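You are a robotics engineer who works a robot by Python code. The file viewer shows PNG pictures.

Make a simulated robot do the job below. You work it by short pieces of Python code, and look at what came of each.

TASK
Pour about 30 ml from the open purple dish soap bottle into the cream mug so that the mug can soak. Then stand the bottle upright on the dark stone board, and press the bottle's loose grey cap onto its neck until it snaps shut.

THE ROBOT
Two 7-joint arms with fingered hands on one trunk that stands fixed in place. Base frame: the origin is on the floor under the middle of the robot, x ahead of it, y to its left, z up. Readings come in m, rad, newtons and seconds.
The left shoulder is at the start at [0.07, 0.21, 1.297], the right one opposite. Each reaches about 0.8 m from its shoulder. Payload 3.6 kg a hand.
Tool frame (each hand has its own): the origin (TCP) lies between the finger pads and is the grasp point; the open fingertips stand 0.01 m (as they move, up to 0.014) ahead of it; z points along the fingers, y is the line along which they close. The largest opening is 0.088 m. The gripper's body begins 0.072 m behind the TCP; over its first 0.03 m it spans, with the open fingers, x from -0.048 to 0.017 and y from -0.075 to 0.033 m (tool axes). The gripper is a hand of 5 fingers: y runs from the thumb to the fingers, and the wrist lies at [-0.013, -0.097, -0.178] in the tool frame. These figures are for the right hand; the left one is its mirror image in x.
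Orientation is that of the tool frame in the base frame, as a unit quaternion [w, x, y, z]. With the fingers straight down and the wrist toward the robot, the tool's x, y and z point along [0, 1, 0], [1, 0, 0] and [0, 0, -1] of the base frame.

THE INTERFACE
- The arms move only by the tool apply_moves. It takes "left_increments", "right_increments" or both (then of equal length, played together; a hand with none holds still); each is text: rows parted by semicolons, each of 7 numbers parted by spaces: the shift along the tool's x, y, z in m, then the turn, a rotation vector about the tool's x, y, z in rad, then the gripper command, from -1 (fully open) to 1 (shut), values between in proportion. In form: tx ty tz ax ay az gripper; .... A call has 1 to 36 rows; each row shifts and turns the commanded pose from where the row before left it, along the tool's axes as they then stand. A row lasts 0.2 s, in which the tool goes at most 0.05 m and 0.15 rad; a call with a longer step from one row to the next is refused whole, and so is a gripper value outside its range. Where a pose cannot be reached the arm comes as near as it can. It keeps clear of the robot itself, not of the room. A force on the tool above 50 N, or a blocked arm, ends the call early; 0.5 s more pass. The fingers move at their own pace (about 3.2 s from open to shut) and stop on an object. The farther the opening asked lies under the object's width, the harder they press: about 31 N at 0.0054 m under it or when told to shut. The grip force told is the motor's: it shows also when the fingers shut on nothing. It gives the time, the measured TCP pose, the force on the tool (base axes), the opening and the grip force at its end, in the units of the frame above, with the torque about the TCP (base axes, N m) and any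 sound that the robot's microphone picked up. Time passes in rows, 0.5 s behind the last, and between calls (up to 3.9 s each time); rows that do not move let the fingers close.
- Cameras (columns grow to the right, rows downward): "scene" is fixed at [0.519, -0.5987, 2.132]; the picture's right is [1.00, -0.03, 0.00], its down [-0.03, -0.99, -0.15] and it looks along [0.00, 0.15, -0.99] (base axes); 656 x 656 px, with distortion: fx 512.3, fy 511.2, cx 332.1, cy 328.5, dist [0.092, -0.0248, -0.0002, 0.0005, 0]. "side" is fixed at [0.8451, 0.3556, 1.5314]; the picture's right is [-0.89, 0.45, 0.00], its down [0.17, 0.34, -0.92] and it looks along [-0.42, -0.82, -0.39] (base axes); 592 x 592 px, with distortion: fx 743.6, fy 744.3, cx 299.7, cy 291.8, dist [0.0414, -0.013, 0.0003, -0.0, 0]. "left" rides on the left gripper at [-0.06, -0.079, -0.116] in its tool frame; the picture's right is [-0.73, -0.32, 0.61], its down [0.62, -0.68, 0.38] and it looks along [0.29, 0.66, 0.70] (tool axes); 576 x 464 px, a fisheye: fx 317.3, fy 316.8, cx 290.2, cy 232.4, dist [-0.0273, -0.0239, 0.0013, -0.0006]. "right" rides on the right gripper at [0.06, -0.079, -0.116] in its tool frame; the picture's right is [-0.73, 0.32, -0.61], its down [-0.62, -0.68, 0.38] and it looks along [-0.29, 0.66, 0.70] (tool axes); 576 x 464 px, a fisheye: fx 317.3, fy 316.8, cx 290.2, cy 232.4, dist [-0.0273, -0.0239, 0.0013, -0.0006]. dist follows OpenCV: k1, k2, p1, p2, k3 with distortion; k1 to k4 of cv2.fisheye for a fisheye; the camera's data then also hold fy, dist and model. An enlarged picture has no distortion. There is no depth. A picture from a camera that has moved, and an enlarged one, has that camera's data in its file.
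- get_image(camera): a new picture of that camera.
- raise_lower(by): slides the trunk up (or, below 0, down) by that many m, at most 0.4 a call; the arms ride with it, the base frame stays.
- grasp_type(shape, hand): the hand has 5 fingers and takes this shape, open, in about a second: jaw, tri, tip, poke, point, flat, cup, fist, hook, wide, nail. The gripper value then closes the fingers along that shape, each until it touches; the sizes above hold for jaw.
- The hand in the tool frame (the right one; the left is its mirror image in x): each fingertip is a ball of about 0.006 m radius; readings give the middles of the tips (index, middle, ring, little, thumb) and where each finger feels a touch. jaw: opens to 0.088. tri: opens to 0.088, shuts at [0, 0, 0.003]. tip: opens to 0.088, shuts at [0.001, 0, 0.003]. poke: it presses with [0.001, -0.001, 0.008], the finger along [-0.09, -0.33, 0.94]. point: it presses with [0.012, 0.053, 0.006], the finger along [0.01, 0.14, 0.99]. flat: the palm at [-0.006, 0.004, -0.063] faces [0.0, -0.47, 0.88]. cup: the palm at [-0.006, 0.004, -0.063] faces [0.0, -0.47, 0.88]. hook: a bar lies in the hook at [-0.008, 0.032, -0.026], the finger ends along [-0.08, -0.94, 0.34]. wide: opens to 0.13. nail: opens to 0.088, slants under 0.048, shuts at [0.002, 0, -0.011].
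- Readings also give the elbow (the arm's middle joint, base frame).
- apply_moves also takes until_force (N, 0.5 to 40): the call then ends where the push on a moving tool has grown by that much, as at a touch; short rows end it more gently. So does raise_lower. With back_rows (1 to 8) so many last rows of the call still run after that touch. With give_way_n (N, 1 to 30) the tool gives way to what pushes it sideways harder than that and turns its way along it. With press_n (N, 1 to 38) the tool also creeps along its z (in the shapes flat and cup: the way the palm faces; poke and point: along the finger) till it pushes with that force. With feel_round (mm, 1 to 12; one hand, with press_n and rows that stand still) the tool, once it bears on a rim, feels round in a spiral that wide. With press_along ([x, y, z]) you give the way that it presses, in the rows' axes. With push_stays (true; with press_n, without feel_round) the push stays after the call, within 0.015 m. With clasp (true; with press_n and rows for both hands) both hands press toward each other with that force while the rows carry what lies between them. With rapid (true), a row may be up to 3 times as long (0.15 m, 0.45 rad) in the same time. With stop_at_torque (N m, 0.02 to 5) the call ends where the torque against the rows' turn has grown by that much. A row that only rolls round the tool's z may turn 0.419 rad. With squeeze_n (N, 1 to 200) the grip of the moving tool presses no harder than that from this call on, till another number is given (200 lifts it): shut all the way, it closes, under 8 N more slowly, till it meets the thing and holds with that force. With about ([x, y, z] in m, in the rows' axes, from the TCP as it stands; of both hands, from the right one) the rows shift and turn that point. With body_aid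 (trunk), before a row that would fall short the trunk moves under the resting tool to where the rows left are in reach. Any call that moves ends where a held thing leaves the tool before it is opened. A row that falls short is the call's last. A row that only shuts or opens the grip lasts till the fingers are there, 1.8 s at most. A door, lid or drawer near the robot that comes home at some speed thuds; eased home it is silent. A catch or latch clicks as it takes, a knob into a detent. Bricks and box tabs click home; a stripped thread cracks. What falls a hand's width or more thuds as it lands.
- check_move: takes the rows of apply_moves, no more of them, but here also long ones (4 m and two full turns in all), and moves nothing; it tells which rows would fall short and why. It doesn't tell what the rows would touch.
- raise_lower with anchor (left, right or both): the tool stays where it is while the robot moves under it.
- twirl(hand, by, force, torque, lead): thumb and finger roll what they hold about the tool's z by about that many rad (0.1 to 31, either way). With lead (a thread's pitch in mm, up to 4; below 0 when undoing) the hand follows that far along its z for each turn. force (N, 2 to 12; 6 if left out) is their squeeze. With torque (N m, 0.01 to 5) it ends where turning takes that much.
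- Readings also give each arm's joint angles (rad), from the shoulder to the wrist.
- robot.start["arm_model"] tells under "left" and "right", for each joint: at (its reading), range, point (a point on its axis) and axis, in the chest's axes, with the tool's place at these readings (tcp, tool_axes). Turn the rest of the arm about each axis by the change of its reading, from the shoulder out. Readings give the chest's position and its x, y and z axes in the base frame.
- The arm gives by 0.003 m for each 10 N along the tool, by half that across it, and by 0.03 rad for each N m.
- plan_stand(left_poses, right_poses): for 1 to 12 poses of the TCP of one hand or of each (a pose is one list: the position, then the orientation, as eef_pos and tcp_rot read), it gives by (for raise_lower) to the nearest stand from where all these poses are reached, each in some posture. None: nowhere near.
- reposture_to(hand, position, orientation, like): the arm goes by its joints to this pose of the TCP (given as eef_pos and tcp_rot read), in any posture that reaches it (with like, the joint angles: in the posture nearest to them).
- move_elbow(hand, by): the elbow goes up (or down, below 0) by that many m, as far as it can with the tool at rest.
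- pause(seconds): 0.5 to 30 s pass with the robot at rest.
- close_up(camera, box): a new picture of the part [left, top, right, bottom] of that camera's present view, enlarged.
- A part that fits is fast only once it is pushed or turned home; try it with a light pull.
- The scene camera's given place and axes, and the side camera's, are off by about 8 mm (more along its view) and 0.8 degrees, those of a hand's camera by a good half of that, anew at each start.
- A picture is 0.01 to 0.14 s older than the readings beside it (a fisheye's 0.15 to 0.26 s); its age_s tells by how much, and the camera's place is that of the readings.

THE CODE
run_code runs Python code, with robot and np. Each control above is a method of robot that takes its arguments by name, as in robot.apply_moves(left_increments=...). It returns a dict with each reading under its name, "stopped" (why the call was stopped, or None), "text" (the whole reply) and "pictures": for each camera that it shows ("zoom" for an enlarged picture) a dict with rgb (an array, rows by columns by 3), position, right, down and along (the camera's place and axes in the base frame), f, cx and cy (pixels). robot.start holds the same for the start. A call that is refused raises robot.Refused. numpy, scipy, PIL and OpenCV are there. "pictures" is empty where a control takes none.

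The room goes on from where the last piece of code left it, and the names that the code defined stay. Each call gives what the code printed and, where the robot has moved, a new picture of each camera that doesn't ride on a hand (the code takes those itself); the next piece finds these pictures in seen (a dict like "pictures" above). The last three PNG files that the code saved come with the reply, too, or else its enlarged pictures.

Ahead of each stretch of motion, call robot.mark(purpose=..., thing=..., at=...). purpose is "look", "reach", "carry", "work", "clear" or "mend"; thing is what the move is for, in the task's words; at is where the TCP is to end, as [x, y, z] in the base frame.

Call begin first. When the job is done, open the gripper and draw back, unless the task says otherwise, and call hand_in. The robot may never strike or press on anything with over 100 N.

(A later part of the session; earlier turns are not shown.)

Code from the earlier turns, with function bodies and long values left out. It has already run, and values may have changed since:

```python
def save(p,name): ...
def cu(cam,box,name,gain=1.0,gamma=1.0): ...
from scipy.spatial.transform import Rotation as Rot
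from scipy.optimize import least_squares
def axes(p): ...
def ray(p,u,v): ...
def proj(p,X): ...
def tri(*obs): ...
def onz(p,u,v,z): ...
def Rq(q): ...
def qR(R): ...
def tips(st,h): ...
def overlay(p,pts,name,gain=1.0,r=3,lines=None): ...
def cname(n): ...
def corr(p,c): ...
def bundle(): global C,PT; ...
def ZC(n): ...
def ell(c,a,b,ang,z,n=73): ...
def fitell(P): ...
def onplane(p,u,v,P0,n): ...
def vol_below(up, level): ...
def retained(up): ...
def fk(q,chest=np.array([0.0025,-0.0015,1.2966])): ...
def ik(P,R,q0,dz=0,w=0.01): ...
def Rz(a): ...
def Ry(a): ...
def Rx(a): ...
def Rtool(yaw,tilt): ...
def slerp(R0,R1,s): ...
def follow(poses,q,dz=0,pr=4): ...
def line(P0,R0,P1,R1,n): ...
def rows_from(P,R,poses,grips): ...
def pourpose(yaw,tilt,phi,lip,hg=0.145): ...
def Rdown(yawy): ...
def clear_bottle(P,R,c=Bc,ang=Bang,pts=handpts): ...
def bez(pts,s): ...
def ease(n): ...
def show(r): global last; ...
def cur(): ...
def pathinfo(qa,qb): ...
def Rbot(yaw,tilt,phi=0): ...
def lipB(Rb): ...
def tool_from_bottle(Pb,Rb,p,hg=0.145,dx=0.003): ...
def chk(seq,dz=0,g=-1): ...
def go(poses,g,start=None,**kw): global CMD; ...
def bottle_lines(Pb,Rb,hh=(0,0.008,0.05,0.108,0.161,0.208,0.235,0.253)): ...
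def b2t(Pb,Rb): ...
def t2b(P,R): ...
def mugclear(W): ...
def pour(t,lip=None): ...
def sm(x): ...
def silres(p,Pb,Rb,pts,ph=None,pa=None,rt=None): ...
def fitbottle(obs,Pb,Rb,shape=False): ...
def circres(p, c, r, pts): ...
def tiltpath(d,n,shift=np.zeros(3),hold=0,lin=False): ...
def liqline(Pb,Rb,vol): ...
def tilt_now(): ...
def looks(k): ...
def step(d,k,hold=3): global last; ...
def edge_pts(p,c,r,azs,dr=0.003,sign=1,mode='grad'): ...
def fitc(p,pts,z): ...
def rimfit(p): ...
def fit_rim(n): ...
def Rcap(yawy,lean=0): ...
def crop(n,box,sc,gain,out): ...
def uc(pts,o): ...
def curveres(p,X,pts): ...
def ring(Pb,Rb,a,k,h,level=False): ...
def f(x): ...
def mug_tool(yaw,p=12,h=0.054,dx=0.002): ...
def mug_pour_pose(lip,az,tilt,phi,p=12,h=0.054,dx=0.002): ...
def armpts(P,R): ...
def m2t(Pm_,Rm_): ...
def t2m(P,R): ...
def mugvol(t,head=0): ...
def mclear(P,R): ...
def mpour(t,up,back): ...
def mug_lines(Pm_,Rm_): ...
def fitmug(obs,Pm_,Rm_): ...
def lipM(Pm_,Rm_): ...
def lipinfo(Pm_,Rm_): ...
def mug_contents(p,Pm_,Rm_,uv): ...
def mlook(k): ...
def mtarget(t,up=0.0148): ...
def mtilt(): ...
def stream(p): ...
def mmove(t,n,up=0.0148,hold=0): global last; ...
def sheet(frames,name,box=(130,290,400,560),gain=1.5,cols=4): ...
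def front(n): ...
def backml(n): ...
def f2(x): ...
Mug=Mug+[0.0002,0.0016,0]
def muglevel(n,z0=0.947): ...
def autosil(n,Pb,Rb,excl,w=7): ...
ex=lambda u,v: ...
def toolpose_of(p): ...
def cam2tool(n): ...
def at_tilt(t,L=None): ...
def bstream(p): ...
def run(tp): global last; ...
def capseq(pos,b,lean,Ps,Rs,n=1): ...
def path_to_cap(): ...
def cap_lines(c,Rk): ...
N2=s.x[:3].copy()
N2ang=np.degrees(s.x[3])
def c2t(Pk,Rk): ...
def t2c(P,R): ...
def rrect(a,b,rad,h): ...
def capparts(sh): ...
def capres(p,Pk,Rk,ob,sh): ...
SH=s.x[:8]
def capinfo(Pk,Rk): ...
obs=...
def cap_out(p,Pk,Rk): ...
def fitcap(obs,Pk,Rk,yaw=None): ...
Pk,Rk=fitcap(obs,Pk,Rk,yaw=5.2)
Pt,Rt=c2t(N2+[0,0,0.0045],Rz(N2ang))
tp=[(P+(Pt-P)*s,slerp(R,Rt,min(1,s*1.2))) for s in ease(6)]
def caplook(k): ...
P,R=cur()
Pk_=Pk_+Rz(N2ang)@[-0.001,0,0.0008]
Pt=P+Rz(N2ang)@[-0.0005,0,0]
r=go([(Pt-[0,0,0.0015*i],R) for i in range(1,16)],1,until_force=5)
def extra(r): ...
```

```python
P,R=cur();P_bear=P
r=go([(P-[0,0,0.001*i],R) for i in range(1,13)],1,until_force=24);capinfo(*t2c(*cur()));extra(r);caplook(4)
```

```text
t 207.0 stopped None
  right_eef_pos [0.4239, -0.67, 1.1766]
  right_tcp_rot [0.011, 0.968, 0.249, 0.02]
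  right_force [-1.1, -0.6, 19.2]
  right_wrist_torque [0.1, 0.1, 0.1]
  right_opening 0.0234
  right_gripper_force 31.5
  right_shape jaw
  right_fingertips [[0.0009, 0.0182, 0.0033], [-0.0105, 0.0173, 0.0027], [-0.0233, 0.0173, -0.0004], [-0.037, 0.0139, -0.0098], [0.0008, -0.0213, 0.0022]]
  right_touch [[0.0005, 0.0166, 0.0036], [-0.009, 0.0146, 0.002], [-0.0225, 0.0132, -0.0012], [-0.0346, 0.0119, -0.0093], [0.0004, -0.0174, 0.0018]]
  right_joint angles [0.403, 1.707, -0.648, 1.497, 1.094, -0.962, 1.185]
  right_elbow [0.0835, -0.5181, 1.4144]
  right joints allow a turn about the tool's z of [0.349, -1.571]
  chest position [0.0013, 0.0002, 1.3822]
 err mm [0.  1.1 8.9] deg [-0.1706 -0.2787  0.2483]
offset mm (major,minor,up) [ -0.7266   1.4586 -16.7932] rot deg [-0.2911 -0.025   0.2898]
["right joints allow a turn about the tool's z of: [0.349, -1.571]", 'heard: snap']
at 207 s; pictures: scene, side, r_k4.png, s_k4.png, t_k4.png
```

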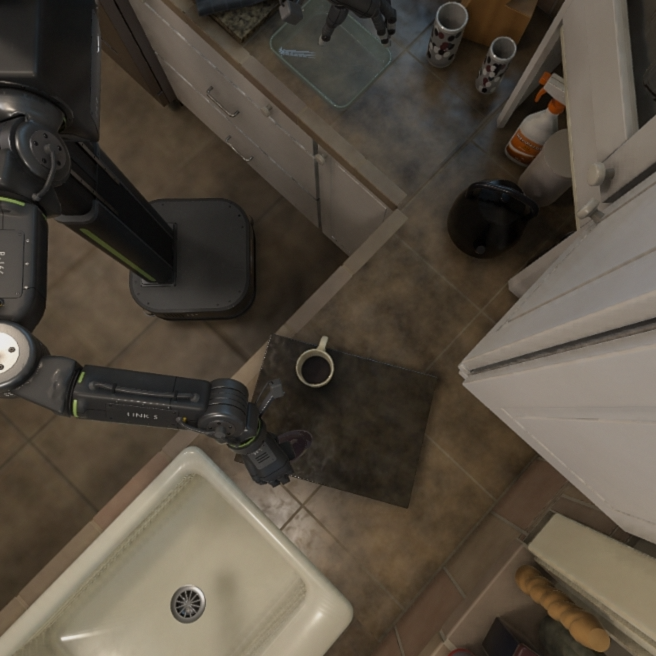

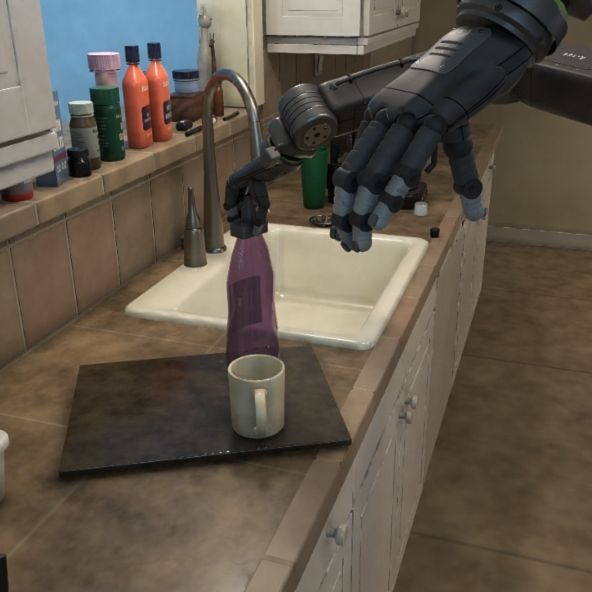

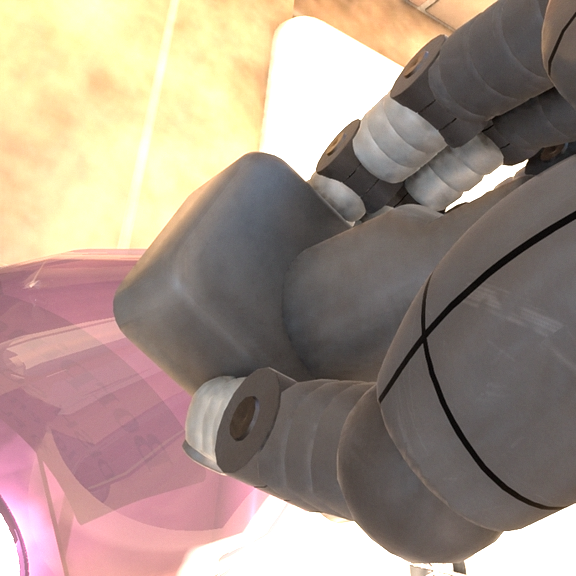

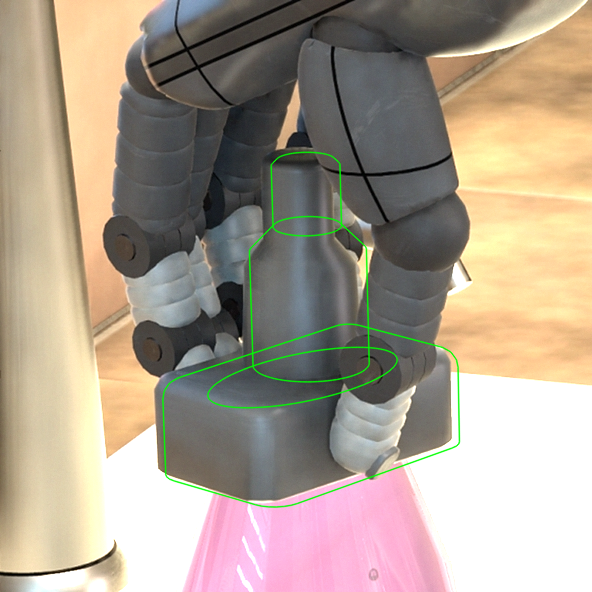

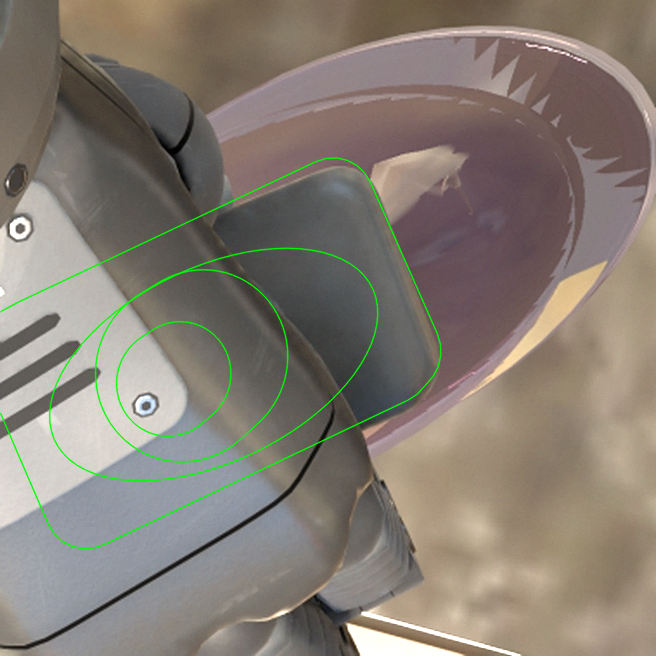

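```python
P,R=cur()
Pend=P+np.array([-0.07,0.06,0.12])
robot.mark(purpose='clear',thing='grey cap',at=[float(v) for v in Pend])
r=go([(P+[0,0,0.0024*i],R) for i in (1,2,3,3,3)],1);extra(r)
cu('side',[210,175,286,251],'s_k5',2.2)
```

```text
t 208.4 stopped None
  left_mean force [0.12, -0.07, -0.19]
  right_eef_pos [0.4252, -0.6704, 1.1769]
  right_tcp_rot [0.008, 0.968, 0.248, 0.018]
  right_force [-1.9, -1.0, 7.0]
  right_mean force [-0.87, -0.7, 9.06]
  right_wrist_torque [0.06, 0.04, 0.07]
  right_opening 0.0232
  right_gripper_force 31.4
  right_shape jaw
  right_fingertips [[0.0009, 0.0182, 0.0033], [-0.0105, 0.0173, 0.0027], [-0.0233, 0.0173, -0.0004], [-0.037, 0.0139, -0.0098], [0.002, -0.0202, 0.002]]
  right_touch [[0.0015, 0.0173, 0.0034], [-0.0091, 0.0146, 0.0023], [-0.0231, 0.0131, -0.0011], [-0.0352, 0.0115, -0.0094], [0.0011, -0.0181, 0.0015]]
  right_joint angles [0.405, 1.714, -0.648, 1.504, 1.101, -0.967, 1.185]
  right_elbow [0.0815, -0.517, 1.4149]
  right joints allow a turn about the tool's z of [0.349, -1.571]
  chest position [0.0019, -0.0006, 1.3804]
 err mm [ 1.3 -0.4 -6.9] deg [ 0.2782  0.3064 -0.1067]
["right joints allow a turn about the tool's z of: [0.349, -1.571]"]
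at 208 s; pictures: scene, side, s_k5.png
```

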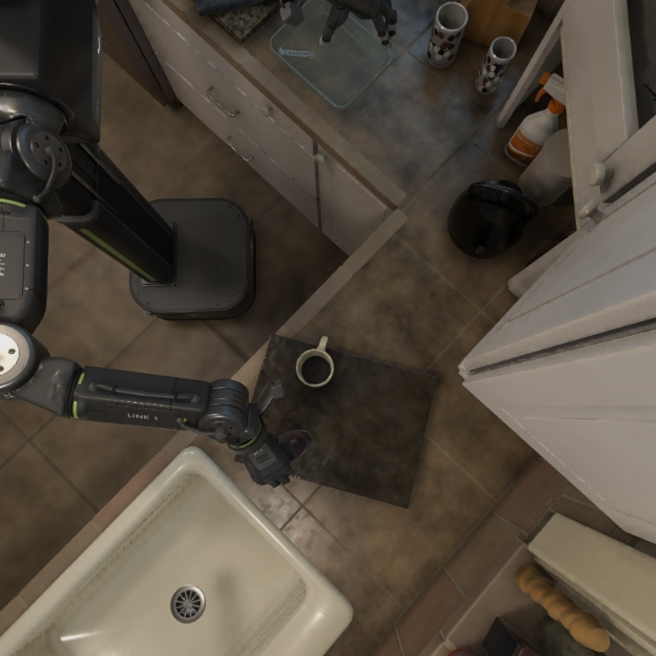

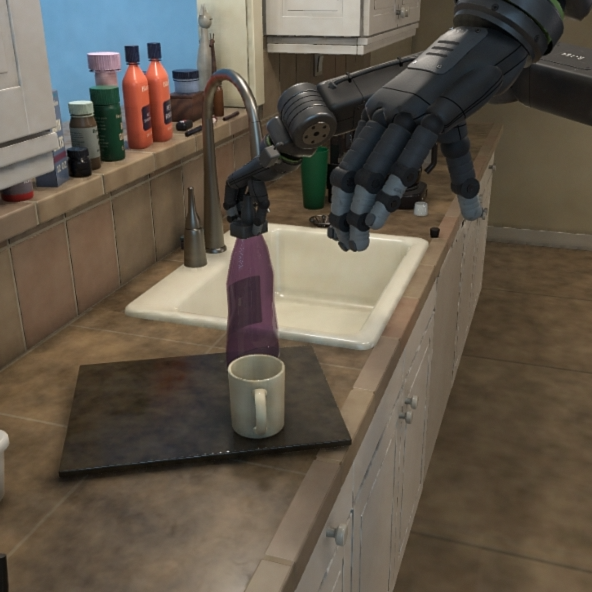

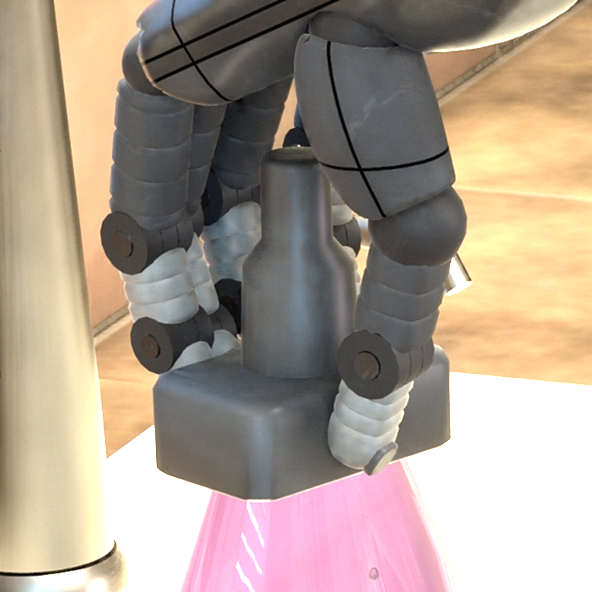

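```python
P,R=cur();P1=P+[0,0,0.0036]
Pend=P1+np.array([-0.07,0.07,0.125])
ret=[(bez([P1,P1+[0,0,0.11],P1+[0,0,0.125],Pend],s),R) for s in ease(12)]
c=chk(ret);print(c);assert c.startswith('every')
r=go([(P+[0,0,0.0018],R),(P1,R),(P1,R),(P1,R),(P1,R)],[1,1,1,-1,-1]);extra(r)
assert r['right_opening']>0.06
P,R=cur();ret=[(a+P-P1,R) for a,b in ret]
r=go(ret,-1);extra(r)
cu('side',[210,175,286,251],'s_k6',2.2);cu('scene',[250,415,320,485],'t_k6',2.2);cu('side',[130,185,400,455],'s_end',1.6)
```

```text
every row is in reach
t 210.7 stopped None
  left_mean force [0.0, 0.1, -0.11]
  right_eef_pos [0.4249, -0.6712, 1.1781]
  right_tcp_rot [0.008, 0.969, 0.247, 0.019]
  right_force [-0.2, 0.7, 0.0]
  right_mean force [-0.18, -0.1, 0.69]
  right_wrist_torque [0.01, -0.01, 0.01]
  right_opening 0.0812
  right_gripper_force 0.1
  right_shape jaw
  right_fingertips [[0.0051, 0.0484, 0.0025], [-0.0082, 0.0505, 0.0034], [-0.0238, 0.0508, -0.0009], [-0.036, 0.0476, -0.0165], [-0.0002, -0.0506, 0.0017]]
  right_joint angles [0.405, 1.717, -0.648, 1.51, 1.101, -0.97, 1.19]
  right_elbow [0.0829, -0.516, 1.4156]
  right joints allow a turn about the tool's z of [0.349, -1.571]
  chest position [0.0025, -0.0032, 1.3811]
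 err mm [-0.3 -0.8 -2.4] deg [ 0.0314 -0.1098 -0.1385]
["right joints allow a turn about the tool's z of: [0.349, -1.571]"]
t 213.8 stopped None
  right_eef_pos [0.355, -0.5996, 1.3025]
  right_tcp_rot [0.011, 0.969, 0.246, 0.019]
  right_force [0.5, -0.8, 0.1]
  right_wrist_torque [0.03, 0.05, -0.01]
  right_opening 0.0812
  right_gripper_force 0.0
  right_shape jaw
  right_fingertips [[0.0051, 0.0484, 0.0025], [-0.0082, 0.0505, 0.0034], [-0.0238, 0.0508, -0.0009], [-0.036, 0.0476, -0.0165], [-0.0002, -0.0506, 0.0017]]
  right_joint angles [0.688, 2.105, -0.744, 1.929, 1.332, -1.131, 1.243]
  right_elbow [-0.0028, -0.4822, 1.5029]
  right joints allow a turn about the tool's z of [1.571, -1.745]
  chest position [0.002, -0.0029, 1.3811]
 err mm [ 0.1  1.6 -0.6] deg [-0.3309 -0.0858 -0.1176]
["right joints allow a turn about the tool's z of: [1.571, -1.745]"]
at 215 s; pictures: scene, side, s_k6.png, t_k6.png, s_end.png
```

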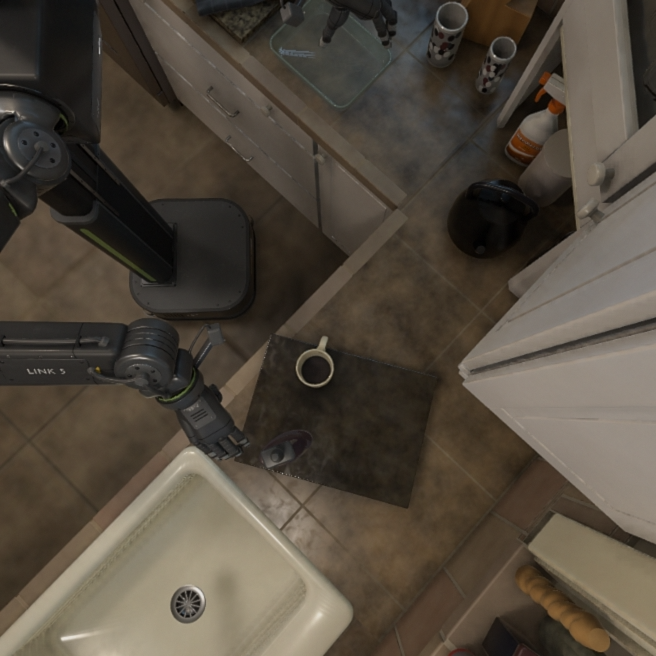

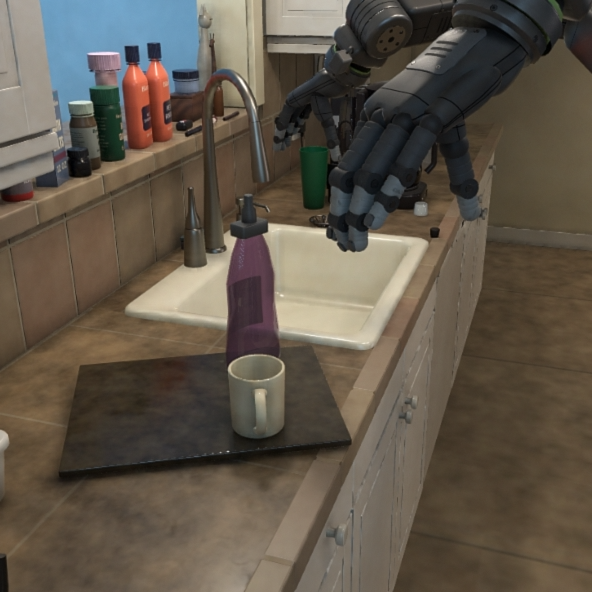

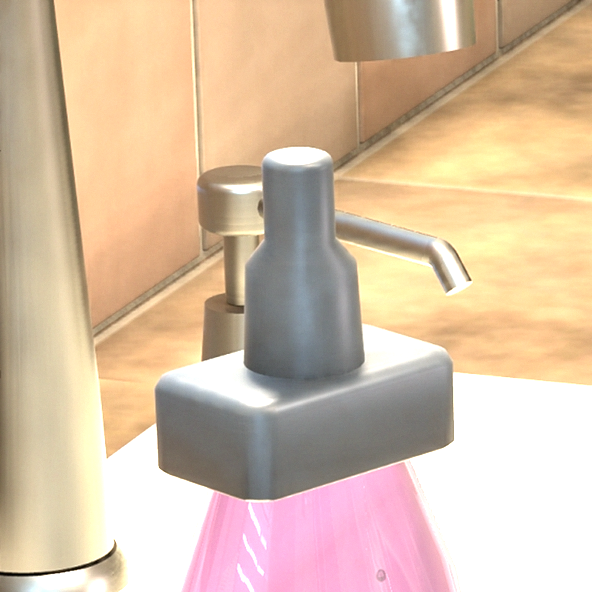

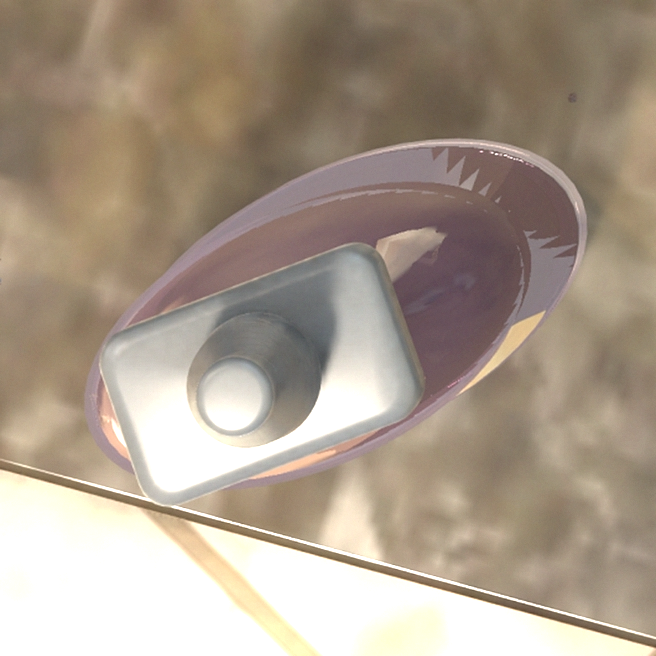

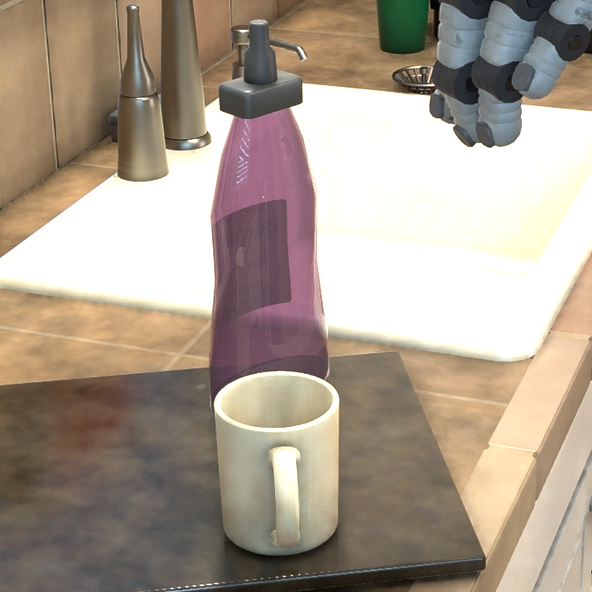

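```python
cu('scene',[225,260,475,510],'t_end',1.8)
cu('scene',[275,338,345,408],'t_m_end',1.4)
print('cap top',tri((ZC('t_k6'),235,397),(ZC('s_k6'),297,156)),'neck',N2)
p=ZC('t_m_end');print('mug',fitc(p,edge_pts(p,Mug,0.04,np.r_[-20:50:6,100:190:6],sign=-1),Mug[2]-0.002))
```

```text
cap top (array([ 0.4195, -0.6704,  1.2293]), [0.0004, 0.0004]) neck [ 0.4199 -0.6713  1.1839]
mug (array([ 0.4831, -0.5039,  0.0402]), np.float64(0.08169209731340696))
at 218 s; pictures: t_end.png, t_m_end.png
```

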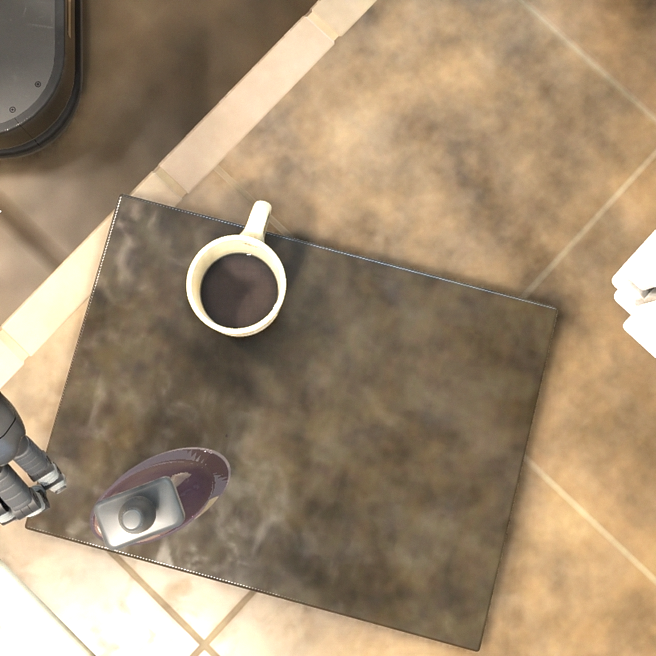

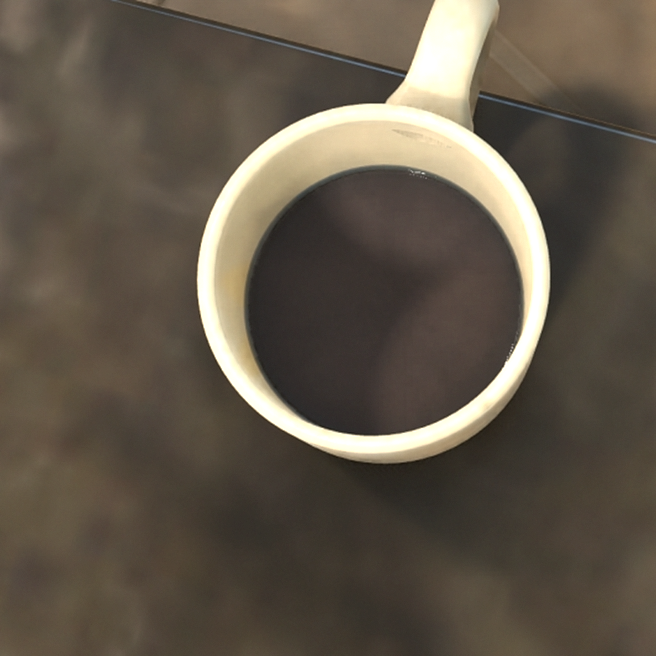

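Request:
hand_in()

```text
Handed in.
```

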